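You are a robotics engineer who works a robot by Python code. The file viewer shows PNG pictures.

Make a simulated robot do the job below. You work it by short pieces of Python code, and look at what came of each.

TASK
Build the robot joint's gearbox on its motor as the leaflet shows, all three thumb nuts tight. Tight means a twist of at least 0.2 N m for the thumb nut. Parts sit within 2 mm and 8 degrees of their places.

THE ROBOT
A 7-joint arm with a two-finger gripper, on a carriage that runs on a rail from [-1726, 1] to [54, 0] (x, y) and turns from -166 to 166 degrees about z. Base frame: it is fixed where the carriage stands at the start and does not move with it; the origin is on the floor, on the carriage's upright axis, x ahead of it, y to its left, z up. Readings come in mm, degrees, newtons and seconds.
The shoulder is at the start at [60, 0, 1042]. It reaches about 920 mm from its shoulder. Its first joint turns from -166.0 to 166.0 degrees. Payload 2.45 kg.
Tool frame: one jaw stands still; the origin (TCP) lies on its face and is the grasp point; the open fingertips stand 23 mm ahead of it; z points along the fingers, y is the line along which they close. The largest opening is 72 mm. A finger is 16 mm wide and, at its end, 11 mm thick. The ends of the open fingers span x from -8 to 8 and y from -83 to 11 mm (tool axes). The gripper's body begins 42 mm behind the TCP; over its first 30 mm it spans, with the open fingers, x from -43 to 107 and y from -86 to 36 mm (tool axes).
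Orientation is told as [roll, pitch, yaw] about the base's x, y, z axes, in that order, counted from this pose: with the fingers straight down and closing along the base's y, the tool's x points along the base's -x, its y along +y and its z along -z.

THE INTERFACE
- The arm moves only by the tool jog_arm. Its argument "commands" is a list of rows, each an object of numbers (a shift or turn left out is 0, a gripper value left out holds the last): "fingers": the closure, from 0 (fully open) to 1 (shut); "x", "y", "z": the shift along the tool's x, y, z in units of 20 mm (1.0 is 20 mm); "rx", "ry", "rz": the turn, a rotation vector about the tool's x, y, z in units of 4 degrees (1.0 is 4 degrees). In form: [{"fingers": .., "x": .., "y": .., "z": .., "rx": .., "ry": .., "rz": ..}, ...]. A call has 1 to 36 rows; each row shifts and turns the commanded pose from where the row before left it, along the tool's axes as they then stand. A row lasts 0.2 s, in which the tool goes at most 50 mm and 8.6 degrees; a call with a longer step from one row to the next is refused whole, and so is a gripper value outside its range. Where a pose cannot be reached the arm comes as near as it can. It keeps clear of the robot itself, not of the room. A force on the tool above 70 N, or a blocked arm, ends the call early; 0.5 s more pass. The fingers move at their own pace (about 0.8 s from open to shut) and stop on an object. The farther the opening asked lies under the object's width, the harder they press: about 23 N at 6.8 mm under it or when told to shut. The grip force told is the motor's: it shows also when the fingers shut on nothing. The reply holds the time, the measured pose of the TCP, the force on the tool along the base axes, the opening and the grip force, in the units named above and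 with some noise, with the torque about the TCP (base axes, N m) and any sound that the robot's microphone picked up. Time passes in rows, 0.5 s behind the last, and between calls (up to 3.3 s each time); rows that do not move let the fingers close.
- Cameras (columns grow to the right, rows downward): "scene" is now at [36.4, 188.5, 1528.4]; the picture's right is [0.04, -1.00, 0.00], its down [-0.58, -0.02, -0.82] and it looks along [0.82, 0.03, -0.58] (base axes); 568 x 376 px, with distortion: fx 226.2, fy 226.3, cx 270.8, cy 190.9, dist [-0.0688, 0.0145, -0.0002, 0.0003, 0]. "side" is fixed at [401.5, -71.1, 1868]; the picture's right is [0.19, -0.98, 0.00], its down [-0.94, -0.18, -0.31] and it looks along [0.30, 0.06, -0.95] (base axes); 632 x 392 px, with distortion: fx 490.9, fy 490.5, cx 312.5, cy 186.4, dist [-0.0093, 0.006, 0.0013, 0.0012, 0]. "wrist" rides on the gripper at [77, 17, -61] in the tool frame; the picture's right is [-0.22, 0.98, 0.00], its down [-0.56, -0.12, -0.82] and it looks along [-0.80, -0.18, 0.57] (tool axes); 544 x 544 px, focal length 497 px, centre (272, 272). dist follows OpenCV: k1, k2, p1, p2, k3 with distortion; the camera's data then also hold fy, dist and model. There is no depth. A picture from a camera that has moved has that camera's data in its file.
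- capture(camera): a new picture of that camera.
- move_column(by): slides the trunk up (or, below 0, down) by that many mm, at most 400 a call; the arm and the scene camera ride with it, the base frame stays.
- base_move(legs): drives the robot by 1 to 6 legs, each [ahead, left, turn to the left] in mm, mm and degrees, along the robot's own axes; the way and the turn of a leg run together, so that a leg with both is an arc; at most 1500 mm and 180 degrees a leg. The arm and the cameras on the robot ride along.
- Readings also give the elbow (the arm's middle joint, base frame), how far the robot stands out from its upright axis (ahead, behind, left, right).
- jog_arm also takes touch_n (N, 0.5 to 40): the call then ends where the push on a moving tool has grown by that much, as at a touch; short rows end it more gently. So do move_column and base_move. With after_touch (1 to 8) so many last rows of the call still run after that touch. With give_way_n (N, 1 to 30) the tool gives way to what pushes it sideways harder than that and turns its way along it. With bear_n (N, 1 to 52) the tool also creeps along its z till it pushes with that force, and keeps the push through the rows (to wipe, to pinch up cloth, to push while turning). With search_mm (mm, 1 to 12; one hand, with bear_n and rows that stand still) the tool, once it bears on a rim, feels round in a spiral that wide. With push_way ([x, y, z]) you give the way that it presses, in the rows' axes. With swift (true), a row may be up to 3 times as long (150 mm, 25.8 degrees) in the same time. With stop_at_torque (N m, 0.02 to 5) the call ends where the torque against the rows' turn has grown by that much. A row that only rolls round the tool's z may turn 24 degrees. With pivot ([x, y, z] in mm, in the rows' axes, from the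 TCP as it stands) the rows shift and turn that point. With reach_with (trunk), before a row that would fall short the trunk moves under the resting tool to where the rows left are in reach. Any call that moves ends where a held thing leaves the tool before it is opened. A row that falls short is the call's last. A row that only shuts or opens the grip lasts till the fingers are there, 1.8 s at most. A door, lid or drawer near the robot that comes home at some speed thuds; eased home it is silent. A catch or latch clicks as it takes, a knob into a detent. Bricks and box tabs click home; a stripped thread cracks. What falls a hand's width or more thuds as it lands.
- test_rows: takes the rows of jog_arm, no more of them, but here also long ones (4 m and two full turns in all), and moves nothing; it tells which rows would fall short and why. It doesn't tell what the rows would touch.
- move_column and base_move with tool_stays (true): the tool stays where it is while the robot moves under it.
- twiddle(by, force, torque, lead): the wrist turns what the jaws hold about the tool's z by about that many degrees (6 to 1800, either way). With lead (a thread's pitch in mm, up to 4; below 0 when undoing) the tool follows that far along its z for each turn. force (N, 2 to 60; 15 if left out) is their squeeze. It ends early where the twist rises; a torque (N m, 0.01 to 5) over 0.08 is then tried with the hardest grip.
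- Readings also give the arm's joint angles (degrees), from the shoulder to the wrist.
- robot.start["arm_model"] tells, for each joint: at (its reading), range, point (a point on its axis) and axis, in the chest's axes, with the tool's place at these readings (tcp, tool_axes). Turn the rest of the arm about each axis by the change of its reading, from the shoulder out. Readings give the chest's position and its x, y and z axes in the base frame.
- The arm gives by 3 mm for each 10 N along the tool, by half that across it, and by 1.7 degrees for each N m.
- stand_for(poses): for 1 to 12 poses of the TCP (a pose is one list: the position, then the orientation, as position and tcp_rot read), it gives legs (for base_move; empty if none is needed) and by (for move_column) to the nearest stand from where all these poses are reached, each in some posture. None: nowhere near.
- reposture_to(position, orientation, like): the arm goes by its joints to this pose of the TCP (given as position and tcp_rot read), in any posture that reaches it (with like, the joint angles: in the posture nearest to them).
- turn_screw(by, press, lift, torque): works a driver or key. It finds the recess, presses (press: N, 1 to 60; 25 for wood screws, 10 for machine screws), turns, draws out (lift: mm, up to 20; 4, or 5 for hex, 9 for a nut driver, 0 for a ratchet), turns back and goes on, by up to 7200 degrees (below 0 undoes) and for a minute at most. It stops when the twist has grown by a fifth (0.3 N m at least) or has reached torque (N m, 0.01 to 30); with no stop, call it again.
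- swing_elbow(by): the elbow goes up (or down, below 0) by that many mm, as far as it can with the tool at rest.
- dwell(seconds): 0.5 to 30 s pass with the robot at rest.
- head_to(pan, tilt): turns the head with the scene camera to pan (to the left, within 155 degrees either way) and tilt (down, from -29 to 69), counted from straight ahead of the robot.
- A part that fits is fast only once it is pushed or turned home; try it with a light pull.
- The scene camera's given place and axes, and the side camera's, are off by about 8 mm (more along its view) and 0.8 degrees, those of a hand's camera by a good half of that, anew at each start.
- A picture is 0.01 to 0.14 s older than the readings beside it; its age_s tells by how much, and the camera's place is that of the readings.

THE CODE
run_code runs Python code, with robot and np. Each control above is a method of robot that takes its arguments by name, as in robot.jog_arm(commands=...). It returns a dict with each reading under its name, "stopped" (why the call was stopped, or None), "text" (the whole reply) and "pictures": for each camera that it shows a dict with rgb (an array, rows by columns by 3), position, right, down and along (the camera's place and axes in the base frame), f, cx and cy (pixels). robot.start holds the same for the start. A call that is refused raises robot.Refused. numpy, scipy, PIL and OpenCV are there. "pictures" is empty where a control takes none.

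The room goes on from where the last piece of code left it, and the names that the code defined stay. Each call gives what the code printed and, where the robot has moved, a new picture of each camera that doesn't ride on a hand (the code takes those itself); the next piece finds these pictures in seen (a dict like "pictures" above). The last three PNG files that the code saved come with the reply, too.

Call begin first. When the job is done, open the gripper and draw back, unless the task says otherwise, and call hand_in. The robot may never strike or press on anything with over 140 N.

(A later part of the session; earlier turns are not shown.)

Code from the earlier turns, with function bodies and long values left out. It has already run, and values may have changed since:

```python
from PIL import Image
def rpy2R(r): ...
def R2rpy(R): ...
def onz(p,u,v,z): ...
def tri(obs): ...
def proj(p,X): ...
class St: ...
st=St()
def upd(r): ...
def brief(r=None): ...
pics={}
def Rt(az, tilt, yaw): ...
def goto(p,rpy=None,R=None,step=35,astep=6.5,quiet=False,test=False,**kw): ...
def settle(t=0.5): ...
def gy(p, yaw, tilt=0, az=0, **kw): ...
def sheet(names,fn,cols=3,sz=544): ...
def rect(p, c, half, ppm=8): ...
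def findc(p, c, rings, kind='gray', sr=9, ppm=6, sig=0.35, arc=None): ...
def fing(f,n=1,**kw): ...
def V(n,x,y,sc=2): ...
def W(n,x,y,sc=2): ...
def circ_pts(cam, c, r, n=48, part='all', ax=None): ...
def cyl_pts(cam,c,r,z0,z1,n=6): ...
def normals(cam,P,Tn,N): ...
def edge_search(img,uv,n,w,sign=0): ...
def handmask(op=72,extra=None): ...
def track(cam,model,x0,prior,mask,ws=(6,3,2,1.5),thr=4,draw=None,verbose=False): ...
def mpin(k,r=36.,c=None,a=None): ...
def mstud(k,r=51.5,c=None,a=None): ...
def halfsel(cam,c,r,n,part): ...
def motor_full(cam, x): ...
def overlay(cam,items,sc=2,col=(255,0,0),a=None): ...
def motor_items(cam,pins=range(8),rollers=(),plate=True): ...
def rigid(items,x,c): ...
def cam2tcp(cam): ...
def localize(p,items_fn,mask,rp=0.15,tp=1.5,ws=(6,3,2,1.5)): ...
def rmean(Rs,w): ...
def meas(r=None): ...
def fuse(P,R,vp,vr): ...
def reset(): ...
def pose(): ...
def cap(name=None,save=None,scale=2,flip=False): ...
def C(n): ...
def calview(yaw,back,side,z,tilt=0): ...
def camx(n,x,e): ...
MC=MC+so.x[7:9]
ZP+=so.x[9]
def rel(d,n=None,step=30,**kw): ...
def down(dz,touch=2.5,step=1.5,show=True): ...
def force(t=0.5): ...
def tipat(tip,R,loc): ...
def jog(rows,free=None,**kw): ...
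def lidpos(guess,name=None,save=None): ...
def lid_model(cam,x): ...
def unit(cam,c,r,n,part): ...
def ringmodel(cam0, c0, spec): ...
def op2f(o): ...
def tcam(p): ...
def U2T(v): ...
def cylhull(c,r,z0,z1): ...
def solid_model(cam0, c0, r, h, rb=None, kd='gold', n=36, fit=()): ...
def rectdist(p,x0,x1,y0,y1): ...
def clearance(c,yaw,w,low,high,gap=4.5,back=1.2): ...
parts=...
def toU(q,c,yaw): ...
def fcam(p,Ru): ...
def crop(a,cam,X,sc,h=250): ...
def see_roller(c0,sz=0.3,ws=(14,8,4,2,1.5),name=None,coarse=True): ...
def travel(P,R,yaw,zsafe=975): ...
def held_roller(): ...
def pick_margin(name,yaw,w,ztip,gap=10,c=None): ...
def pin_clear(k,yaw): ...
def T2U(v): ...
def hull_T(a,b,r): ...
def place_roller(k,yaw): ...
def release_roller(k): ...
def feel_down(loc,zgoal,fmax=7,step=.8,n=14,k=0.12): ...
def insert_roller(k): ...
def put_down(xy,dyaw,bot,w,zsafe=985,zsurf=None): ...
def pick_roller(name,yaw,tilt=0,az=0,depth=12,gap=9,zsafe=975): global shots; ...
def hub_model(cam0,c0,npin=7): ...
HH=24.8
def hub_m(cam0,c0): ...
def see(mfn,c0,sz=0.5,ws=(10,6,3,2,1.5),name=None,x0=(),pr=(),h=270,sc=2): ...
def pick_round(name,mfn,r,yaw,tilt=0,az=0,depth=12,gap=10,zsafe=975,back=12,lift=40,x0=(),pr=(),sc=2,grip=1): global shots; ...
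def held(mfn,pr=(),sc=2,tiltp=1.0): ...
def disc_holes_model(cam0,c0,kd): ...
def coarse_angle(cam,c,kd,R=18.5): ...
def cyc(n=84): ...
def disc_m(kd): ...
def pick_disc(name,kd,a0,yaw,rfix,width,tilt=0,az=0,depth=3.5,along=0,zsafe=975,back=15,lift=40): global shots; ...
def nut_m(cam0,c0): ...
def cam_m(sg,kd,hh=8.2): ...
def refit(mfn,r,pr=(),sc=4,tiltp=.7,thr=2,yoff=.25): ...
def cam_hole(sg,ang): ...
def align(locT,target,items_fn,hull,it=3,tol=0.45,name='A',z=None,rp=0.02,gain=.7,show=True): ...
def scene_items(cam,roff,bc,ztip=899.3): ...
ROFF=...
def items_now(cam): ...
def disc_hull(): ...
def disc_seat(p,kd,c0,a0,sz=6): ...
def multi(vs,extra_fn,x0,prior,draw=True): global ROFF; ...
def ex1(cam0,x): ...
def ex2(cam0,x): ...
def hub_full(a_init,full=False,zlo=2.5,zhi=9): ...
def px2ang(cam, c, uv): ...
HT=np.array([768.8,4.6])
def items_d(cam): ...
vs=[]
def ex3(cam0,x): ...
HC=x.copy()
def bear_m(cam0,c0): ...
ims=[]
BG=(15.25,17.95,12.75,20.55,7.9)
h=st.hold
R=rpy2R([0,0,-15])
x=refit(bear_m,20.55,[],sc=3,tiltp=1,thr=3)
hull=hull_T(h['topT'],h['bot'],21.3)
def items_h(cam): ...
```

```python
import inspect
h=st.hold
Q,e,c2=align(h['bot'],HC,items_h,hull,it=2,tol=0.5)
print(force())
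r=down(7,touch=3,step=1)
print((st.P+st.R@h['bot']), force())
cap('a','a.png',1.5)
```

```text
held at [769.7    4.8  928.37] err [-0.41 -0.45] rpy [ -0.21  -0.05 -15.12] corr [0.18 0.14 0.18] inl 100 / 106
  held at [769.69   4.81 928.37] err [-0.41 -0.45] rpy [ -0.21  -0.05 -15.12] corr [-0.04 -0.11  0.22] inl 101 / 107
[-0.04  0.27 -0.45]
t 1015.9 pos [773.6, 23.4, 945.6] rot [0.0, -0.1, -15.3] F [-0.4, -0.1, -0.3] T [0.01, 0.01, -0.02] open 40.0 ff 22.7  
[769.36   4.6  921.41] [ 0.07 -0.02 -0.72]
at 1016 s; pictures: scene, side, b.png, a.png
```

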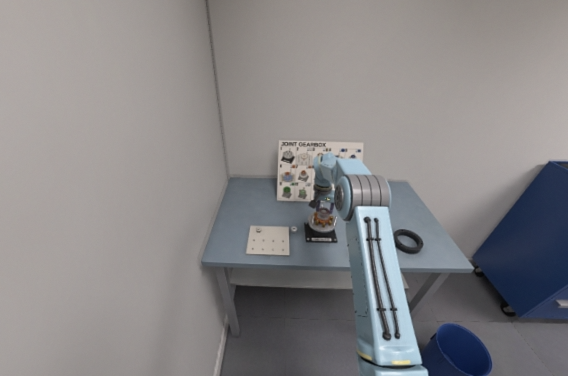

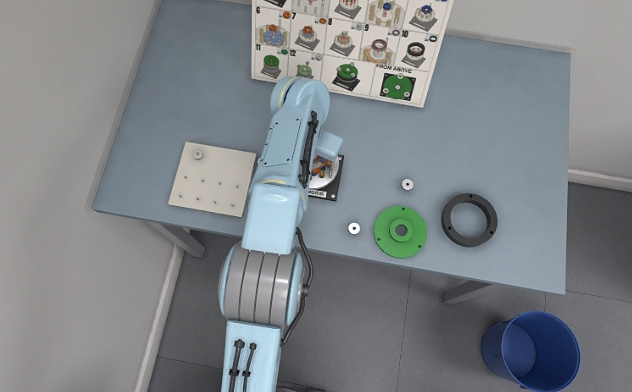

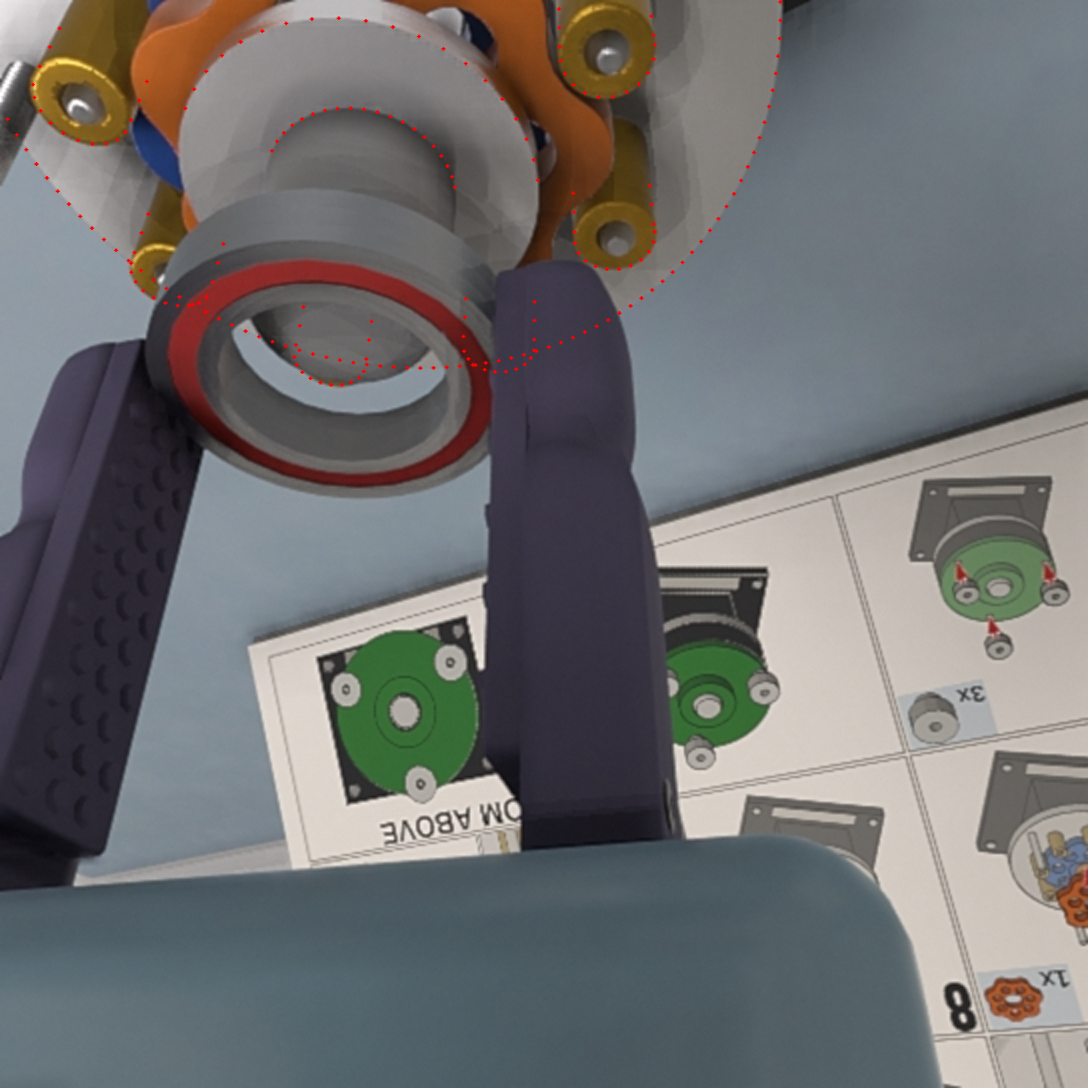

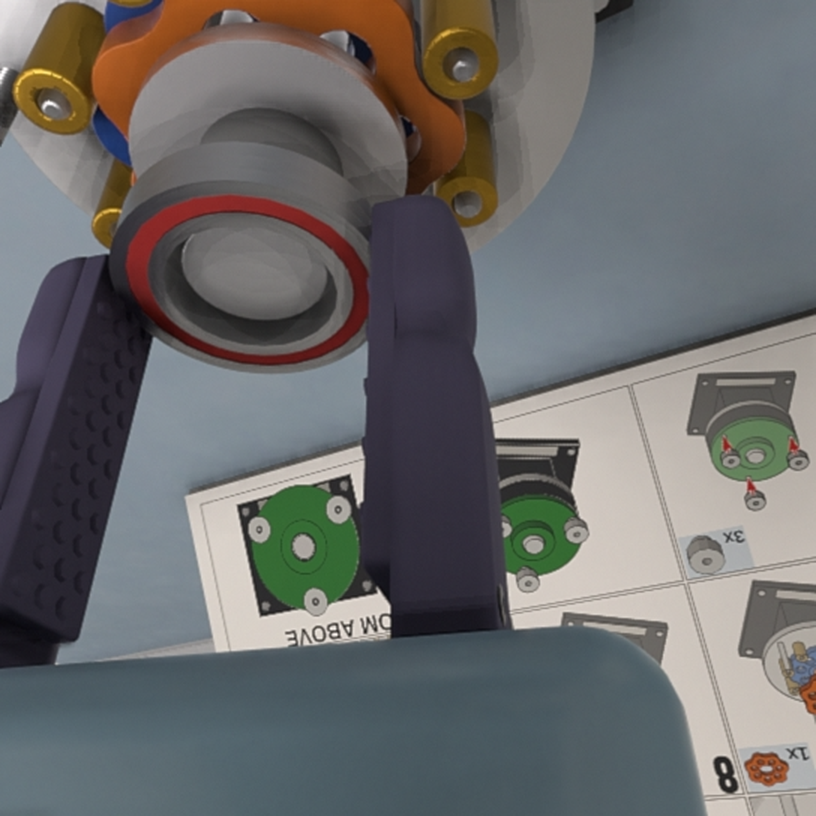

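```python
r=down(16,touch=4,step=1.5)
print((st.P+st.R@h['bot']), force())
r=down(5.5,touch=3,step=.7)
print((st.P+st.R@h['bot']), force())
cap('a','a.png',1.5)
```

```text
t 1019.0 pos [774.4, 22.9, 928.2] rot [0.0, 0.0, -15.3] F [0.6, 0.0, 0.0] T [-0.01, 0.0, -0.01] open 40.0 ff 22.9  
[769.22   4.48 905.21] [ 0.28  0.13 -0.7 ]
t 1021.8 pos [774.5, 23.4, 924.5] rot [0.0, -0.1, -15.3] F [0.7, 0.4, 0.3] T [0.03, 0.02, -0.01] open 40.0 ff 22.6 STOP stopped in row 8: the force on the tool changed by as much as was asked; the commanded pose now lies on the row's line, as far along as the tool got
   >> stopped in row 8: the force on the tool changed by as much as was asked; the commanded pose now lies on the row's line, as far along as the tool got
[768.84   4.36 900.43] [-0.34 -0.13  0.09]
at 1022 s; pictures: scene, side, a.png
```

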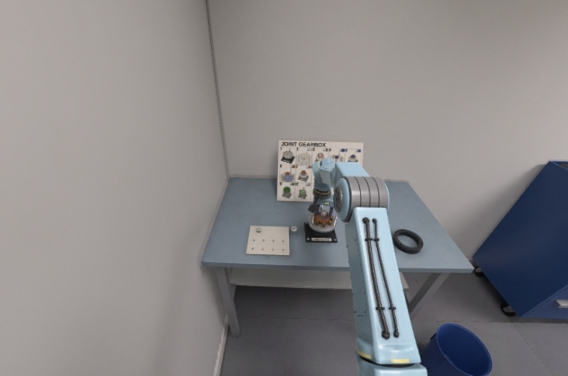

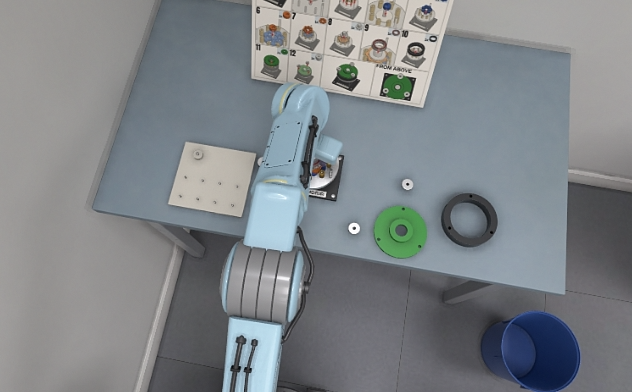

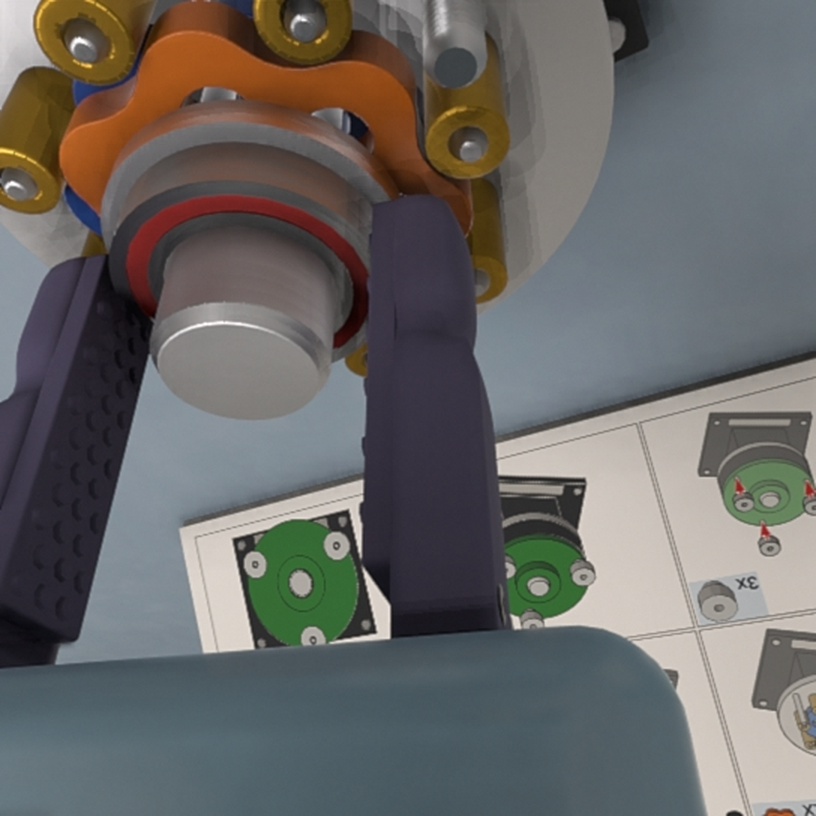

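```python
rel([0,0,-1.5],n=2,free=True);print((st.P+st.R@h['bot']), force(), st.r['position'] if 'position' in st.r else '')
rel([0,0,1.3],n=2,free=True);print(force())
fing(op2f(46),3);settle();print(st.r['opening'])
rel(st.R@np.array([0,1.5,0]),free=True)
rel([0,0,55],step=12);settle();brief(st.r)
p=cap('a');
c2,x,info=localize(p,items_h,handmask(st.r['opening'],None) if True else None,rp=0.02)
print(x,info['inl'],info['n'])
it=[circ_pts([HC[0],HC[1],909.2],20.55) ]
Image.fromarray(p['rgb']).resize((1088,1088),Image.LANCZOS).save('a.png')
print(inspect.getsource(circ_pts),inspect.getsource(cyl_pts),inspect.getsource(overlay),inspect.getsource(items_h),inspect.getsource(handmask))
```

```text
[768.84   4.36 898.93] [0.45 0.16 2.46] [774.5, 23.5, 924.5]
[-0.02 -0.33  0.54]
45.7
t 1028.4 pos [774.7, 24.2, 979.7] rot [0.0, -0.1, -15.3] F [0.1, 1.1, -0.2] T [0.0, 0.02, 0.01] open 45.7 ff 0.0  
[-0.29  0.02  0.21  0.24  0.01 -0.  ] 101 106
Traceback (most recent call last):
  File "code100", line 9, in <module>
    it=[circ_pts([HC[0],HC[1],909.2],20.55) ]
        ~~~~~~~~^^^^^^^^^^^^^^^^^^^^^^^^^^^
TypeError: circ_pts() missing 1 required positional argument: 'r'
at 1028 s; pictures: scene, side
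```

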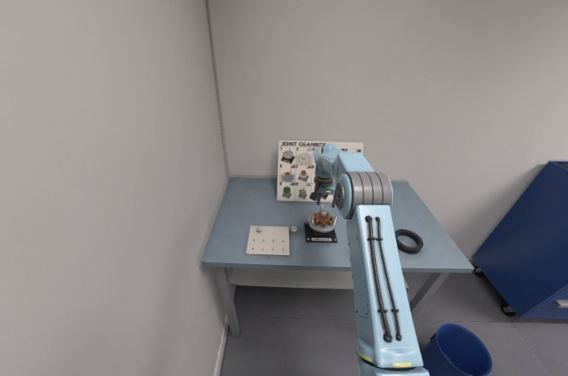

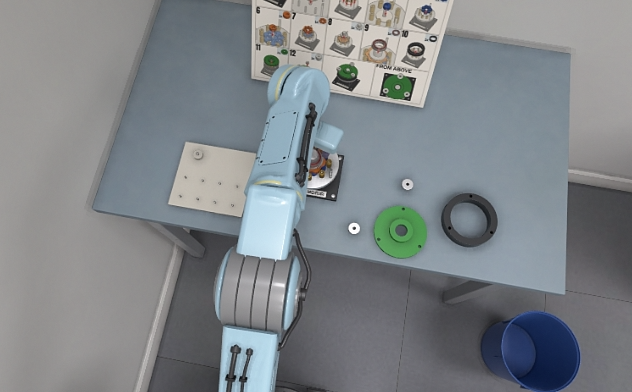

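```python
Image.fromarray(p['rgb']).resize((1088,1088),Image.LANCZOS).save('a.png')
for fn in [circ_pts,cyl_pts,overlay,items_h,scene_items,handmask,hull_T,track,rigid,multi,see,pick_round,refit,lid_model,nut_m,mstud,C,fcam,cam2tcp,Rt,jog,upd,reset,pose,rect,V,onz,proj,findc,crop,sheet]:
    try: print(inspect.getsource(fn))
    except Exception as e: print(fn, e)
```

```text
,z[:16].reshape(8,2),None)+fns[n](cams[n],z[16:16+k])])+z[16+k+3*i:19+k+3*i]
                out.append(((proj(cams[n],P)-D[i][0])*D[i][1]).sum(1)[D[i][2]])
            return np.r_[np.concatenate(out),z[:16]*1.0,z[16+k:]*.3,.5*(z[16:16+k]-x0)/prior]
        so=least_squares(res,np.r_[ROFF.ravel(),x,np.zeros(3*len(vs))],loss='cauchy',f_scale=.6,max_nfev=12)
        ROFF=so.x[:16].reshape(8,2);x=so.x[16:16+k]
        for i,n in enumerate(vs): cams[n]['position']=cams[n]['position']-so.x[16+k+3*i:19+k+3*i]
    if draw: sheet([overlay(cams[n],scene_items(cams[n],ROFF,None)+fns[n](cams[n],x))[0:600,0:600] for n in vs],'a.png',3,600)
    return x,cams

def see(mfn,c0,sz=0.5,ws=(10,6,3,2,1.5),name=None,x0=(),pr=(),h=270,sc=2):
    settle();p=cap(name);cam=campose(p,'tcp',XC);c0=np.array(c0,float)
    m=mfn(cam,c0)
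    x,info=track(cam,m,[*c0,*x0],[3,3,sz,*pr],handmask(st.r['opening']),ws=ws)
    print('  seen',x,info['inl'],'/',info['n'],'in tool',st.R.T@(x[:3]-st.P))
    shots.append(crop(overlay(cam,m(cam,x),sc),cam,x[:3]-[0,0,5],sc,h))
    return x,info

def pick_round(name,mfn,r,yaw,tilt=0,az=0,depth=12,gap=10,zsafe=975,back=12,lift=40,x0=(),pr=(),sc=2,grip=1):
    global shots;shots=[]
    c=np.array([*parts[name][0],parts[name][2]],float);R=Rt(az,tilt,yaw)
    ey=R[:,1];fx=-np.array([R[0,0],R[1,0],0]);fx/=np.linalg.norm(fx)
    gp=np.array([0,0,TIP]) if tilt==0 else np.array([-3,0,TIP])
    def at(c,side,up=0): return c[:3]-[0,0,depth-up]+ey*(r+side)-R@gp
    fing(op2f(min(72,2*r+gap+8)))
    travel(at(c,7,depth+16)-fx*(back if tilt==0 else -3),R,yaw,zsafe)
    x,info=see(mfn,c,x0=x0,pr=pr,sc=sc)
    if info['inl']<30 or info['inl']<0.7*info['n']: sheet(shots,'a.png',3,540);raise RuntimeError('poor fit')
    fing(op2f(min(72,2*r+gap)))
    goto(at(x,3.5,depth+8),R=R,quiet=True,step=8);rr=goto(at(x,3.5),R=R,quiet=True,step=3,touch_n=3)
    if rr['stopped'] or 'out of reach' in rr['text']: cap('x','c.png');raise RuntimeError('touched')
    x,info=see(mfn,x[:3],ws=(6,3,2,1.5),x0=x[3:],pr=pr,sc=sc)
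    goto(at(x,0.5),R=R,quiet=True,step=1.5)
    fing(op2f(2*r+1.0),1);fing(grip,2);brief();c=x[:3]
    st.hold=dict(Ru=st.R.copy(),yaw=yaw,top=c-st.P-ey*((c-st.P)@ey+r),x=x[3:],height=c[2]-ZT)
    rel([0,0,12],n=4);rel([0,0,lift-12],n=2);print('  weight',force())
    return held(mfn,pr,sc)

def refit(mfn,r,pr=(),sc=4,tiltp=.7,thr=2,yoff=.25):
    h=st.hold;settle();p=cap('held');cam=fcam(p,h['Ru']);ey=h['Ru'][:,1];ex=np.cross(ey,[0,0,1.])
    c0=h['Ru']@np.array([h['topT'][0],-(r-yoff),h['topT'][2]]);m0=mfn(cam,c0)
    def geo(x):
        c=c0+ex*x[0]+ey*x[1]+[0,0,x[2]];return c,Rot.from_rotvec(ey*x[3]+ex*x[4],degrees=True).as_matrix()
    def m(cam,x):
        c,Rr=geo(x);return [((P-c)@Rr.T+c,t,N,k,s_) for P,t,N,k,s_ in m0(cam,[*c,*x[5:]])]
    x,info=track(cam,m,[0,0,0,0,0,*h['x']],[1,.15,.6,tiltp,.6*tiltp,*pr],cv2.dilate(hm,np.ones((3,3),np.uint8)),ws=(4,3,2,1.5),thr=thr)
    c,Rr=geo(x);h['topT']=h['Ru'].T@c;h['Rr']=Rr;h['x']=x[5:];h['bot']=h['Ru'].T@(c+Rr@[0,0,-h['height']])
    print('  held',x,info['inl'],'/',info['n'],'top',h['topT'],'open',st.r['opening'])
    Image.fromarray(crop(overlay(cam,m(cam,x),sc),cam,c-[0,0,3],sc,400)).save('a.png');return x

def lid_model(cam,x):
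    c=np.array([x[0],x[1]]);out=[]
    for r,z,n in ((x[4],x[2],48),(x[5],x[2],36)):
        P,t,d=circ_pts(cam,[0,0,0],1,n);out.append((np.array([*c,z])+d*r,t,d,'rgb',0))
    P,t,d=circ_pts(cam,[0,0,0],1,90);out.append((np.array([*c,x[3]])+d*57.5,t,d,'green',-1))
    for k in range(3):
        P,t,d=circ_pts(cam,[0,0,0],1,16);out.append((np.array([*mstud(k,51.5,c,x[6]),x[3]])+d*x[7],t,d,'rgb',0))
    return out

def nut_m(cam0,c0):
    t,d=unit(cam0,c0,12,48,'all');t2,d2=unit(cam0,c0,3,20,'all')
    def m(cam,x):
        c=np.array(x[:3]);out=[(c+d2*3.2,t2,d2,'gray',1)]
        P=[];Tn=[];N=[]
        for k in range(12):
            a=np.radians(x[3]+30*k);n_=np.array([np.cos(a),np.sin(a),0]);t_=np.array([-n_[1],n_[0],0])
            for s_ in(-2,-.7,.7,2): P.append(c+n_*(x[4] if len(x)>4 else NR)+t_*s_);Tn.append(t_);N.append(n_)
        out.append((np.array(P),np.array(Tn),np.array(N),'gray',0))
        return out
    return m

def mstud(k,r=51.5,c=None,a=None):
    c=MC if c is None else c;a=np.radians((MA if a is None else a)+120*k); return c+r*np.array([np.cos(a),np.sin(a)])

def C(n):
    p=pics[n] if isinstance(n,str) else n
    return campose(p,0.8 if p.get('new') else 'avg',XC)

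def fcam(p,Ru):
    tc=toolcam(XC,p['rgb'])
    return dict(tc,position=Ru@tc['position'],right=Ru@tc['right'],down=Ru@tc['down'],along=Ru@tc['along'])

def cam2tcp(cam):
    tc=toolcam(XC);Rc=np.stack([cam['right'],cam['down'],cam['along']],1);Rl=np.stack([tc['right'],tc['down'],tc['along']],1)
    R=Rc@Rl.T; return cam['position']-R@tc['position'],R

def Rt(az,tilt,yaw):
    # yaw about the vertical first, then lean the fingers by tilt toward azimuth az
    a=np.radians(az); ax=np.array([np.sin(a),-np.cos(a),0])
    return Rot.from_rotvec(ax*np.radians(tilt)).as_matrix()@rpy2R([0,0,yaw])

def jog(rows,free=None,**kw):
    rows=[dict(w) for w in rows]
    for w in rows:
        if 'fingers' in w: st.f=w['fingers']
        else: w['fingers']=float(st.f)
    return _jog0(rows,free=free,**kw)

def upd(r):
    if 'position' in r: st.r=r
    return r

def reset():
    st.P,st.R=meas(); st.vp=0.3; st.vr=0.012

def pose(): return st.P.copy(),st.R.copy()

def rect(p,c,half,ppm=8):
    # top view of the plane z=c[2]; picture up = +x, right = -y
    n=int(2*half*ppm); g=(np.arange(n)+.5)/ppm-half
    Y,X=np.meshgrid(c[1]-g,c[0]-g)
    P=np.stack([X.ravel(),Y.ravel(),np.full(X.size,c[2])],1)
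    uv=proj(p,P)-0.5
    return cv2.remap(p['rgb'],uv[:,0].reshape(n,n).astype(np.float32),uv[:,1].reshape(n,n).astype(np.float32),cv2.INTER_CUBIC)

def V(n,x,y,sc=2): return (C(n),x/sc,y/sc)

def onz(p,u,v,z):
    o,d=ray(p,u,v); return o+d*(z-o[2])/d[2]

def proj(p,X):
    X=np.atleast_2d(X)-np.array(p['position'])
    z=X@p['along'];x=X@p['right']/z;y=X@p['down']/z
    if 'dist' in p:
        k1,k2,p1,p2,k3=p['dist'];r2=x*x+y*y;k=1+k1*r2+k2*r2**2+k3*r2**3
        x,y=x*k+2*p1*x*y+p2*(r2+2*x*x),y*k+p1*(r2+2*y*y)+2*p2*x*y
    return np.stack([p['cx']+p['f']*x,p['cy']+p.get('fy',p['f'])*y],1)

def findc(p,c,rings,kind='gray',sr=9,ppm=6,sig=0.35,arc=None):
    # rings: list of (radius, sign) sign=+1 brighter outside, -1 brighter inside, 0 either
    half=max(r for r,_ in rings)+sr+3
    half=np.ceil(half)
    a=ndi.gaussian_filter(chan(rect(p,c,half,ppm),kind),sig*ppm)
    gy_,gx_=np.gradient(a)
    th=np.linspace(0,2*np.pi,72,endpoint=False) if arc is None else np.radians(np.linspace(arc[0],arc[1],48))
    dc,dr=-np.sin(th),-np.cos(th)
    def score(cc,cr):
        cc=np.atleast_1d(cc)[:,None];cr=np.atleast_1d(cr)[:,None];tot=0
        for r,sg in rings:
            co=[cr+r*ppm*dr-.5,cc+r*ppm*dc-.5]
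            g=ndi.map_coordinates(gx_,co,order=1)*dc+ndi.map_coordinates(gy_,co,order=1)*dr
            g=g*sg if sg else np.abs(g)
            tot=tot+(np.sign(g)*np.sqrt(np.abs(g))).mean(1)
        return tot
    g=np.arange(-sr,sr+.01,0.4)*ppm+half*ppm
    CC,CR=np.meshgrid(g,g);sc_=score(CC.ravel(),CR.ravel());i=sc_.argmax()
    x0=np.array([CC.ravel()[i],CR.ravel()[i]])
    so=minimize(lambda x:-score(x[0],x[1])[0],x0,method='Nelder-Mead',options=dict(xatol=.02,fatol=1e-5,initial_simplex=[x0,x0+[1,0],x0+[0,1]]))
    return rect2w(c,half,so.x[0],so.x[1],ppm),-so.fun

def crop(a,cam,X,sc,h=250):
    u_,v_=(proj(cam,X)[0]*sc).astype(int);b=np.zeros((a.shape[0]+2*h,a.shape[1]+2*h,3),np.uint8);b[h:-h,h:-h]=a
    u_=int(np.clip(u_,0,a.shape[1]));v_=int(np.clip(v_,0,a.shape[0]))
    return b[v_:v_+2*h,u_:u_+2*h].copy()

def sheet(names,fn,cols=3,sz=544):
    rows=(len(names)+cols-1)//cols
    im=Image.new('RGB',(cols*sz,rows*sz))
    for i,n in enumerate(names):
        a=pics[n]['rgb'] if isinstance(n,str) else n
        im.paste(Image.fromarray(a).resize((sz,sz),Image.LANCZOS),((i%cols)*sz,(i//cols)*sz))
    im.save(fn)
at 1028 s; pictures: a.png
```

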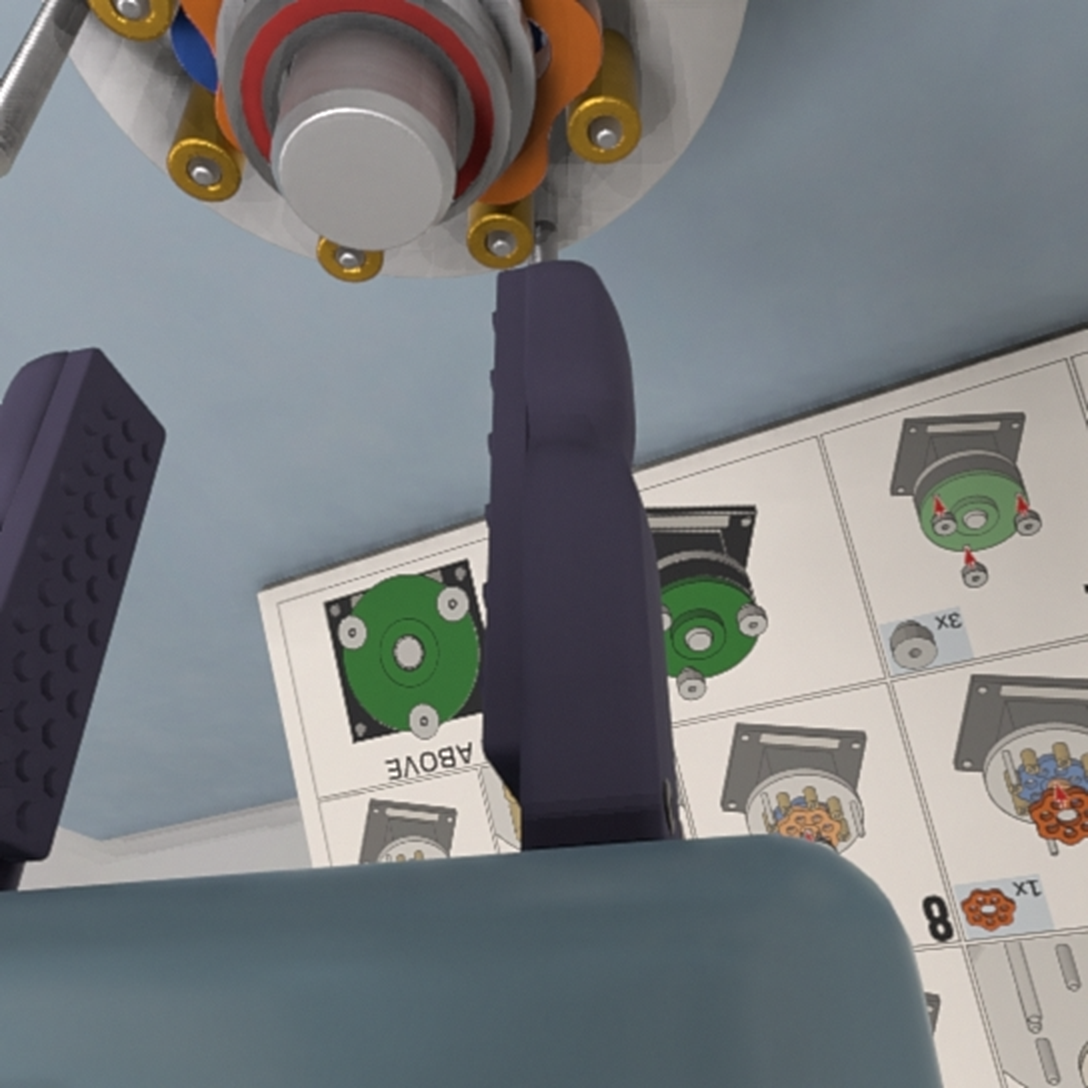

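```python
for n in ['U1','U2','Q2','Q3','P2','P3','P4']:
    print(n,pics[n]['tcp'][0],R2rpy(pics[n]['tcp'][1]))
fing(0,1)
def viewat(c,yaw,dist,z,side=-28,name=None,zsafe=975):
    R=rpy2R([0,0,yaw]);P=np.array([c[0],c[1],z])+R[:,0]*dist+R[:,1]*(-side)
    travel(P,R,yaw,zsafe);settle();return cap(name)
viewat(MC,-15,35,1000,-30,'V1')
viewat(MC,-75,35,1000,-30,'V2')
viewat(MC,45,35,1000,-30,'V3')
sheet(['V1','V2','V3'],'a.png',3,600)
```

```text
U1 [551.76 130.24 821.99] [-0.08  0.    0.06]
U2 [667.65 199.94 849.65] [ -0.     0.07 -79.89]
Q2 [737.93  42.45 967.73] [ 0.03 -0.   -6.06]
Q3 [806.44  36.54 967.81] [ -0.    -0.02 -95.95]
P2 [760.96  43.09 960.16] [ -0.02   0.02 -22.05]
P3 [807.47  13.58 959.39] [  -0.24    0.02 -111.88]
P4 [730.64  -3.98 959.67] [ 0.02 -0.05 67.98]
at 1040 s; pictures: scene, side, a.png
```

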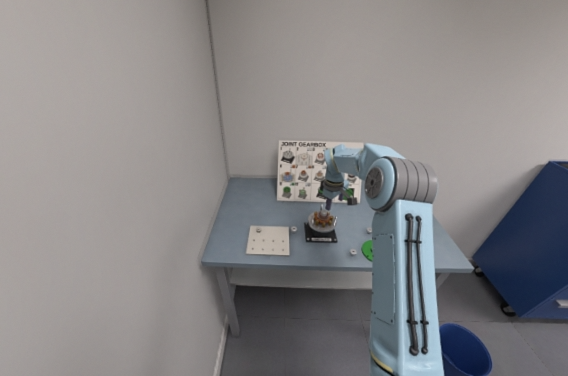

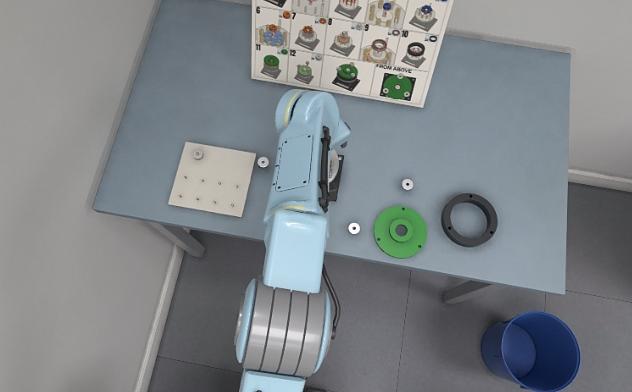

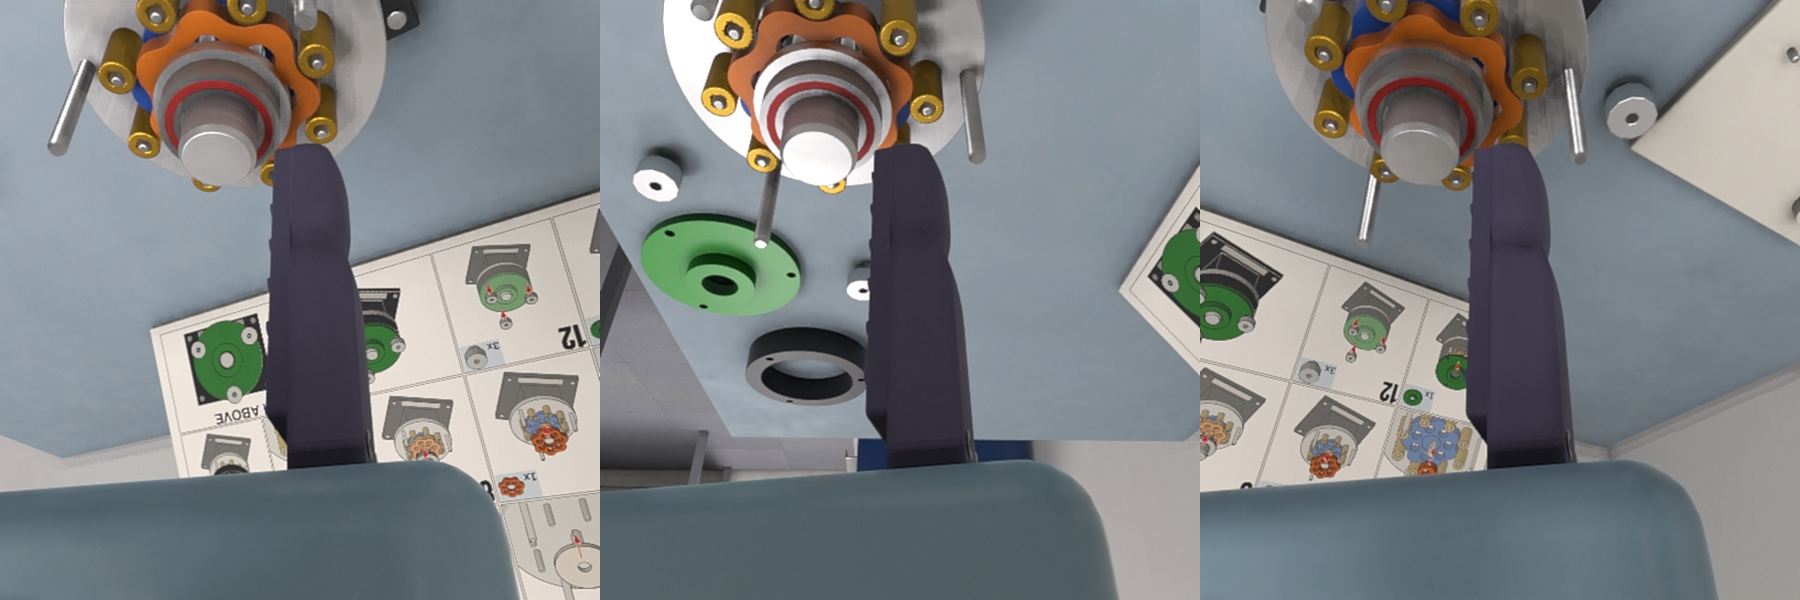

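```python
viewat(MC,55,65,968,-35,'V4')
viewat(MC,-5,65,968,-35,'V5')
viewat(MC,-65,55,968,-35,'V6')
cams={n:localize(pics[n],items_now,handmask(),rp=0.02)[0] for n in ['V4','V5','V6']}
def stud_items(cam,zt=923):
    out=[]
    for k in range(3):
        out.append((*cyl_pts(cam,mstud(k),3,ZP+5,zt-3,8),'gray',0))
        out.append((*circ_pts(cam,[*mstud(k),zt],2.2,12),'gray',0))
    out.append((*circ_pts(cam,[*HC[:2],909.2],20.55,40),'gray',0))
    return out
sheet([overlay(cams[n],stud_items(cams[n]))[0:900,94:994] for n in ['V4','V5']],'a.png',2,900)
sheet([overlay(cams[n],stud_items(cams[n]))[0:900,94:994] for n in ['V6']],'b.png',1,900)
```

```text
at 1050 s; pictures: scene, side, a.png, b.png
```

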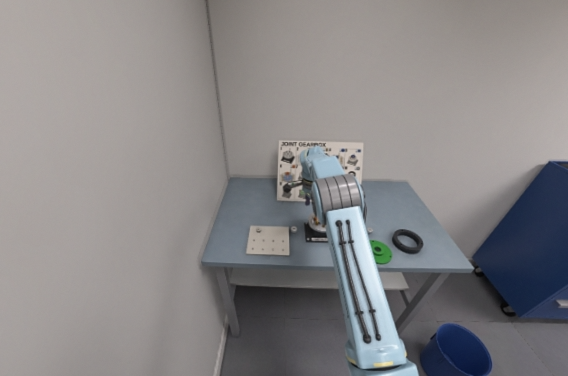

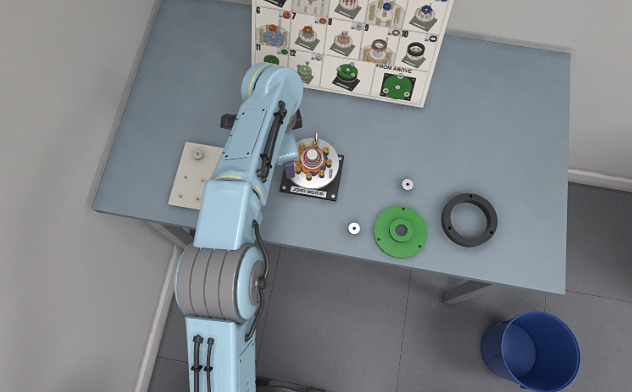

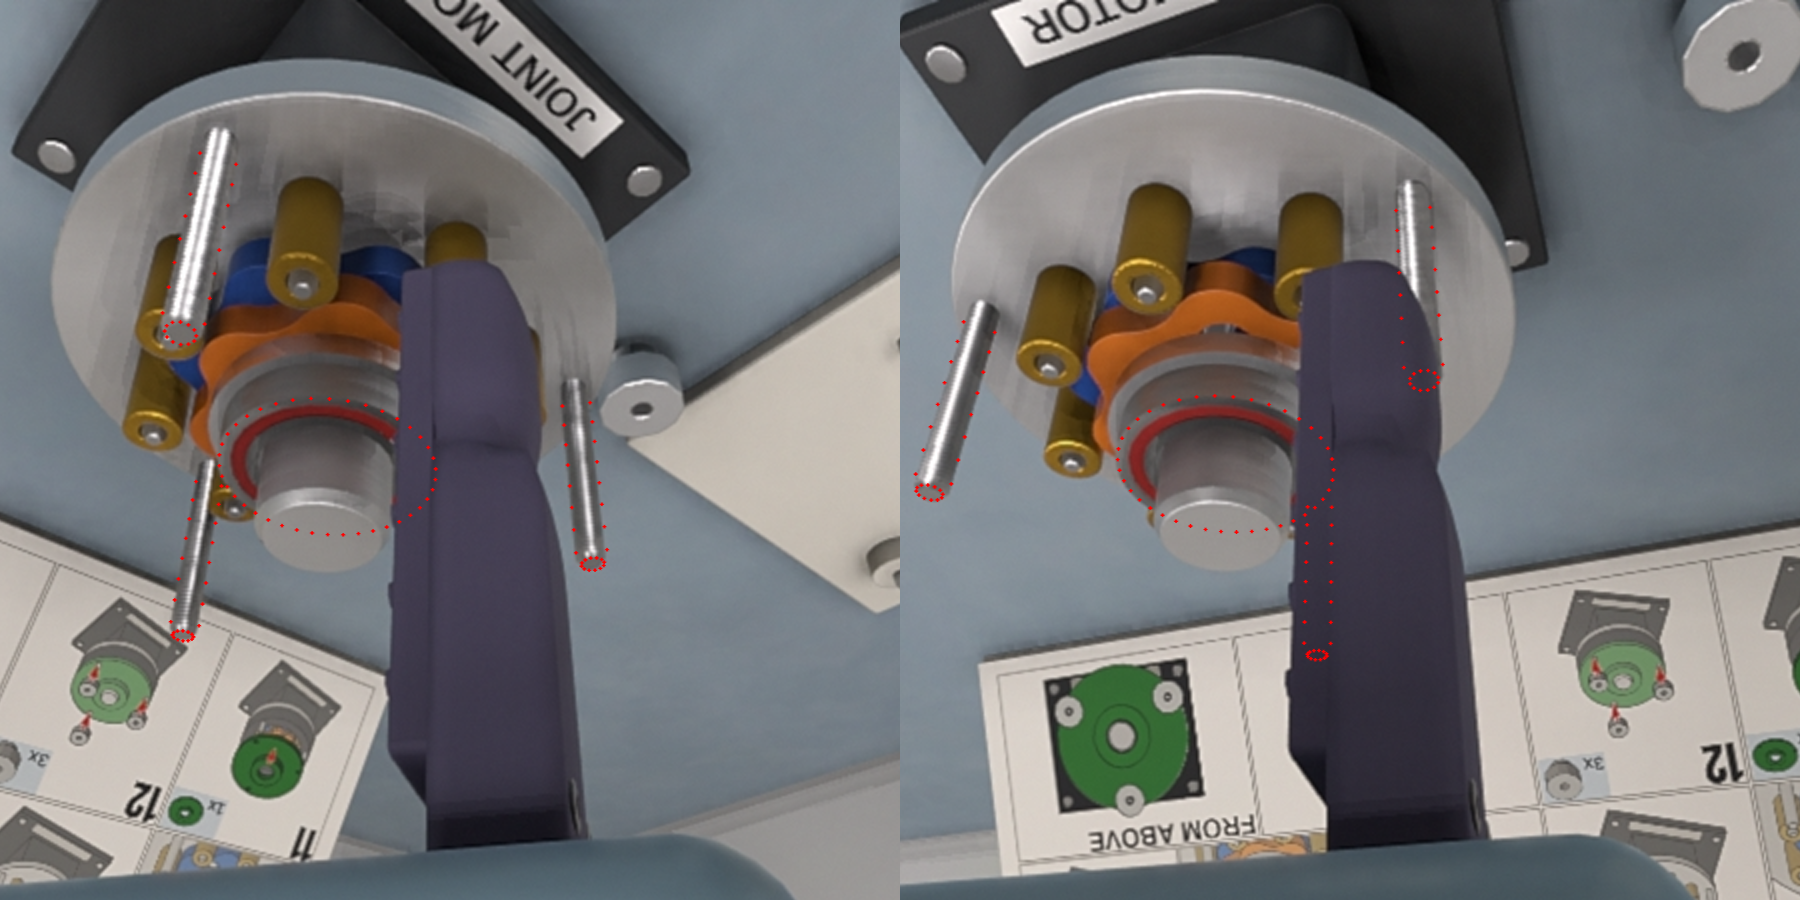

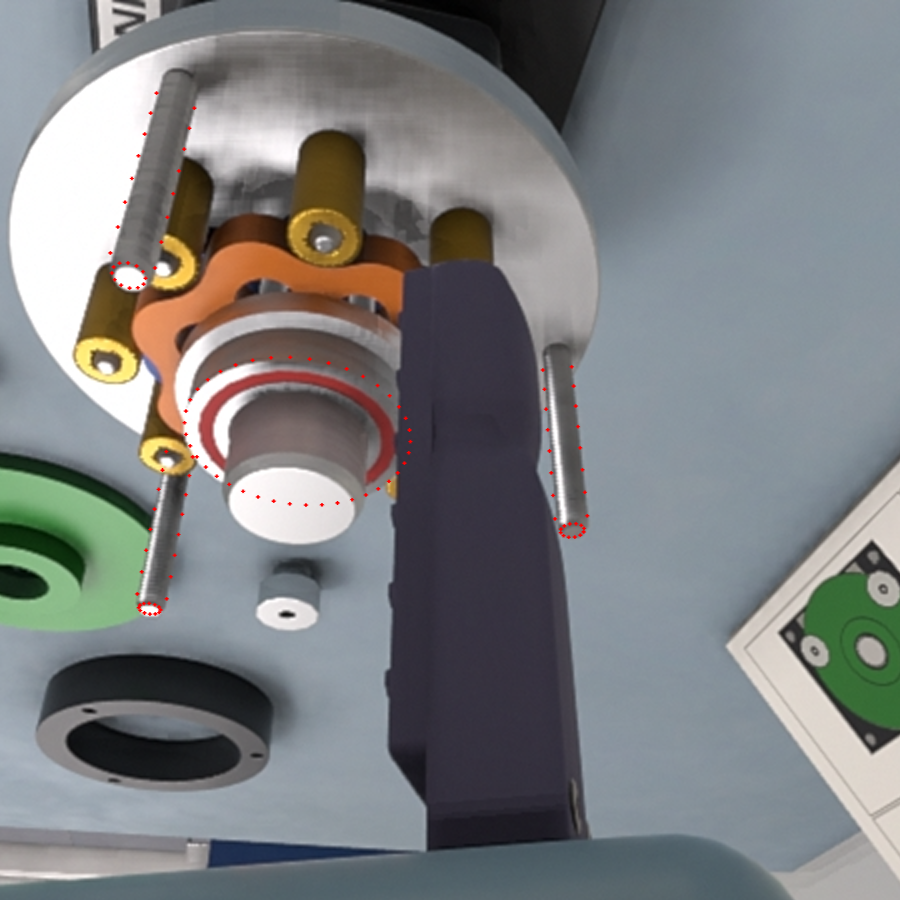

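```python
RC=np.array([733,-352.])
rel([0,0,15])
viewat(RC,-30,50,885,-35,'R1',zsafe=985)
viewat(RC,-100,50,885,-35,'R2',zsafe=885)
viewat(RC,-100,40,880,20,'R3',zsafe=880)
sheet(['R1','R2','R3'],'a.png',3,600)
```

```text
at 1062 s; pictures: scene, side, a.png
```

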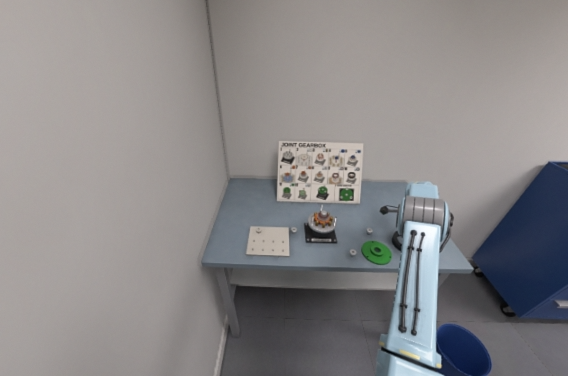

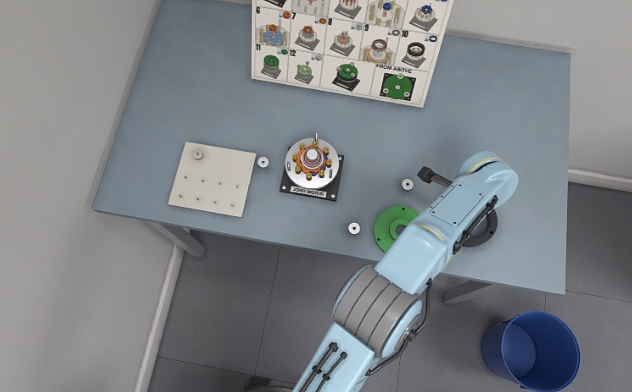

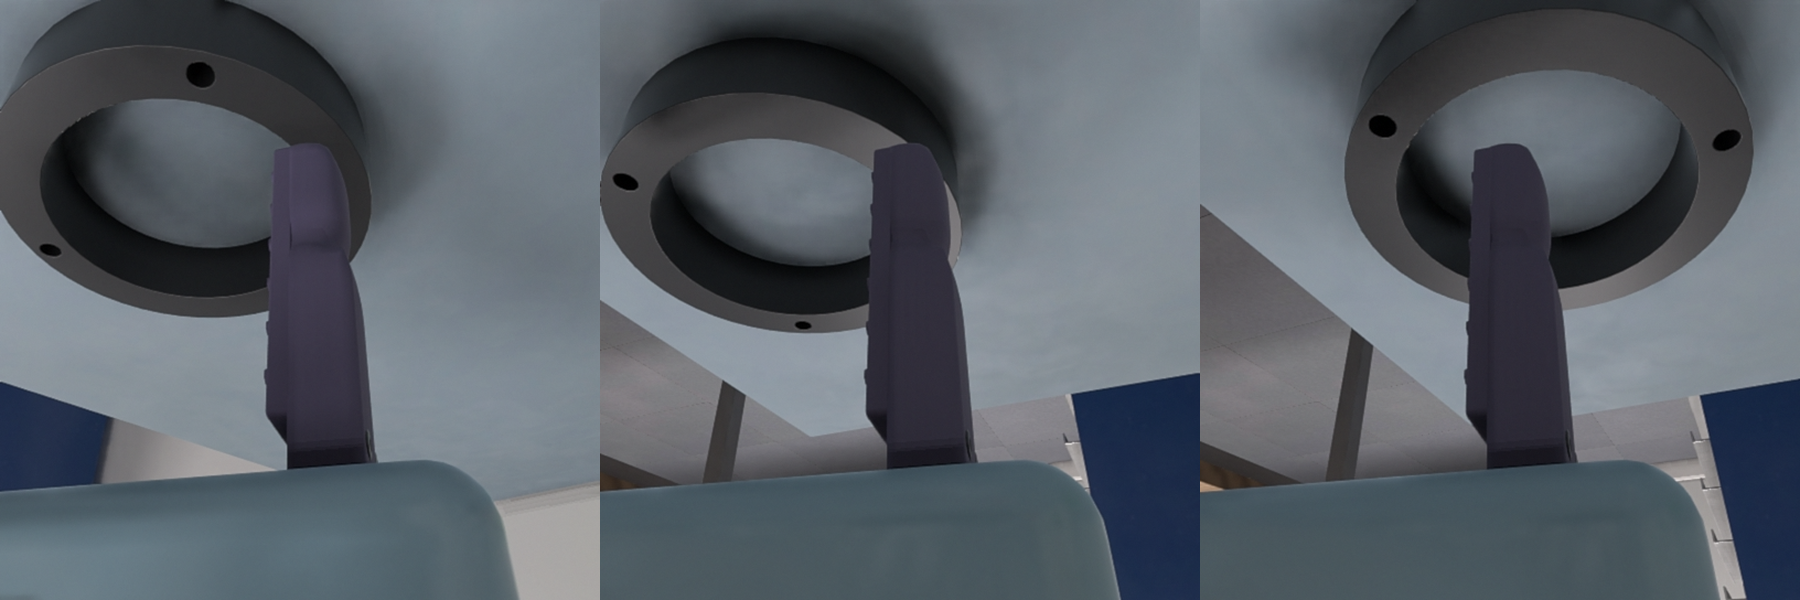

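```python
k_=544/600
def VV(n,x,y): return (C(n),x*k_,y*k_)
h1=tri([VV('R1',201,74),VV('R2',626-600,182),VV('R3',1383-1200,126)]);print(h1)
h2=tri([VV('R1',50,250),VV('R2',803-600,325)]);print(h2)
print(onz(*VV('R3',1727-1200,140),827))
def ring_m(cam0,c0,bottom=True):
    to,do=unit(cam0,c0,57.5,120,'all');ti,di=unit(cam0,c0,43,90,'all');tf,df=unit(cam0,c0,43,90,'far');th_,dh=unit(cam0,c0,3,16,'all')
    def m(cam,x):
        c=np.array(x[:3]);ro,ri,rh,rb,H=(list(x[4:])+RP[len(x)-4:])
        out=[(c+do*ro,to,do,'gray',0),(c+di*ri,ti,di,'gray',0)]
        for k in range(3): out.append((np.array([*mstud(k,rb,c[:2],x[3]),c[2]])+dh*rh,th_,dh,'gray',1))
        if bottom: out.append((c-[0,0,H]+df*ri,tf,df,'gray',-1))
        return out
    return m
RP=[57.5,43,3.3,51.5,25.5]
hs=np.array([h1[0],h2[0],onz(*VV('R3',1727-1200,140),h1[0][2])]);c0=hs.mean(0);print(c0,np.linalg.norm(hs-c0,axis=1),np.degrees(np.arctan2(*(hs-c0)[:,[1,0]].T)))
```

```text
(array([ 692.85, -309.82,  827.12]), array([0.07, 0.59, 0.6 ]))
(array([ 699.33, -398.66,  827.12]), array([0.03, 0.03]))
[ 772.53 -347.96  827.  ]
[ 721.56 -352.11  827.12] [51.11 51.59 51.12] [ 124.17 -115.53    4.78]
at 1062 s; pictures: none, as the robot has not moved
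```

```python
ims=[]
for n in ['R1','R2','R3']:
    cam=C(n);m=ring_m(cam,c0)
    x,info=track(cam,m,[*c0,4.4,58,42.5,3.3,51.5,25.6],[2,2,.3,3,3,3,.5,.3,1],handmask(),ws=(12,8,5,3,2,1.5),thr=2)
    print(x,info['inl'],info['n']);ims.append(overlay(cam,m(cam,x))[0:700,0:1088])
Image.fromarray(np.vstack(ims[::2])).save('a.png')
```

```text
[ 721.75 -352.43  827.05    4.16   57.41   43.34    3.37   51.15   24.61] 194 210
[ 721.49 -352.9   827.07    4.24   57.41   43.31    3.3    51.33   24.68] 203 207
[ 721.26 -351.67  827.03    4.08   57.31   43.29    3.4    51.19   24.75] 212 234
at 1062 s; pictures: a.png
```

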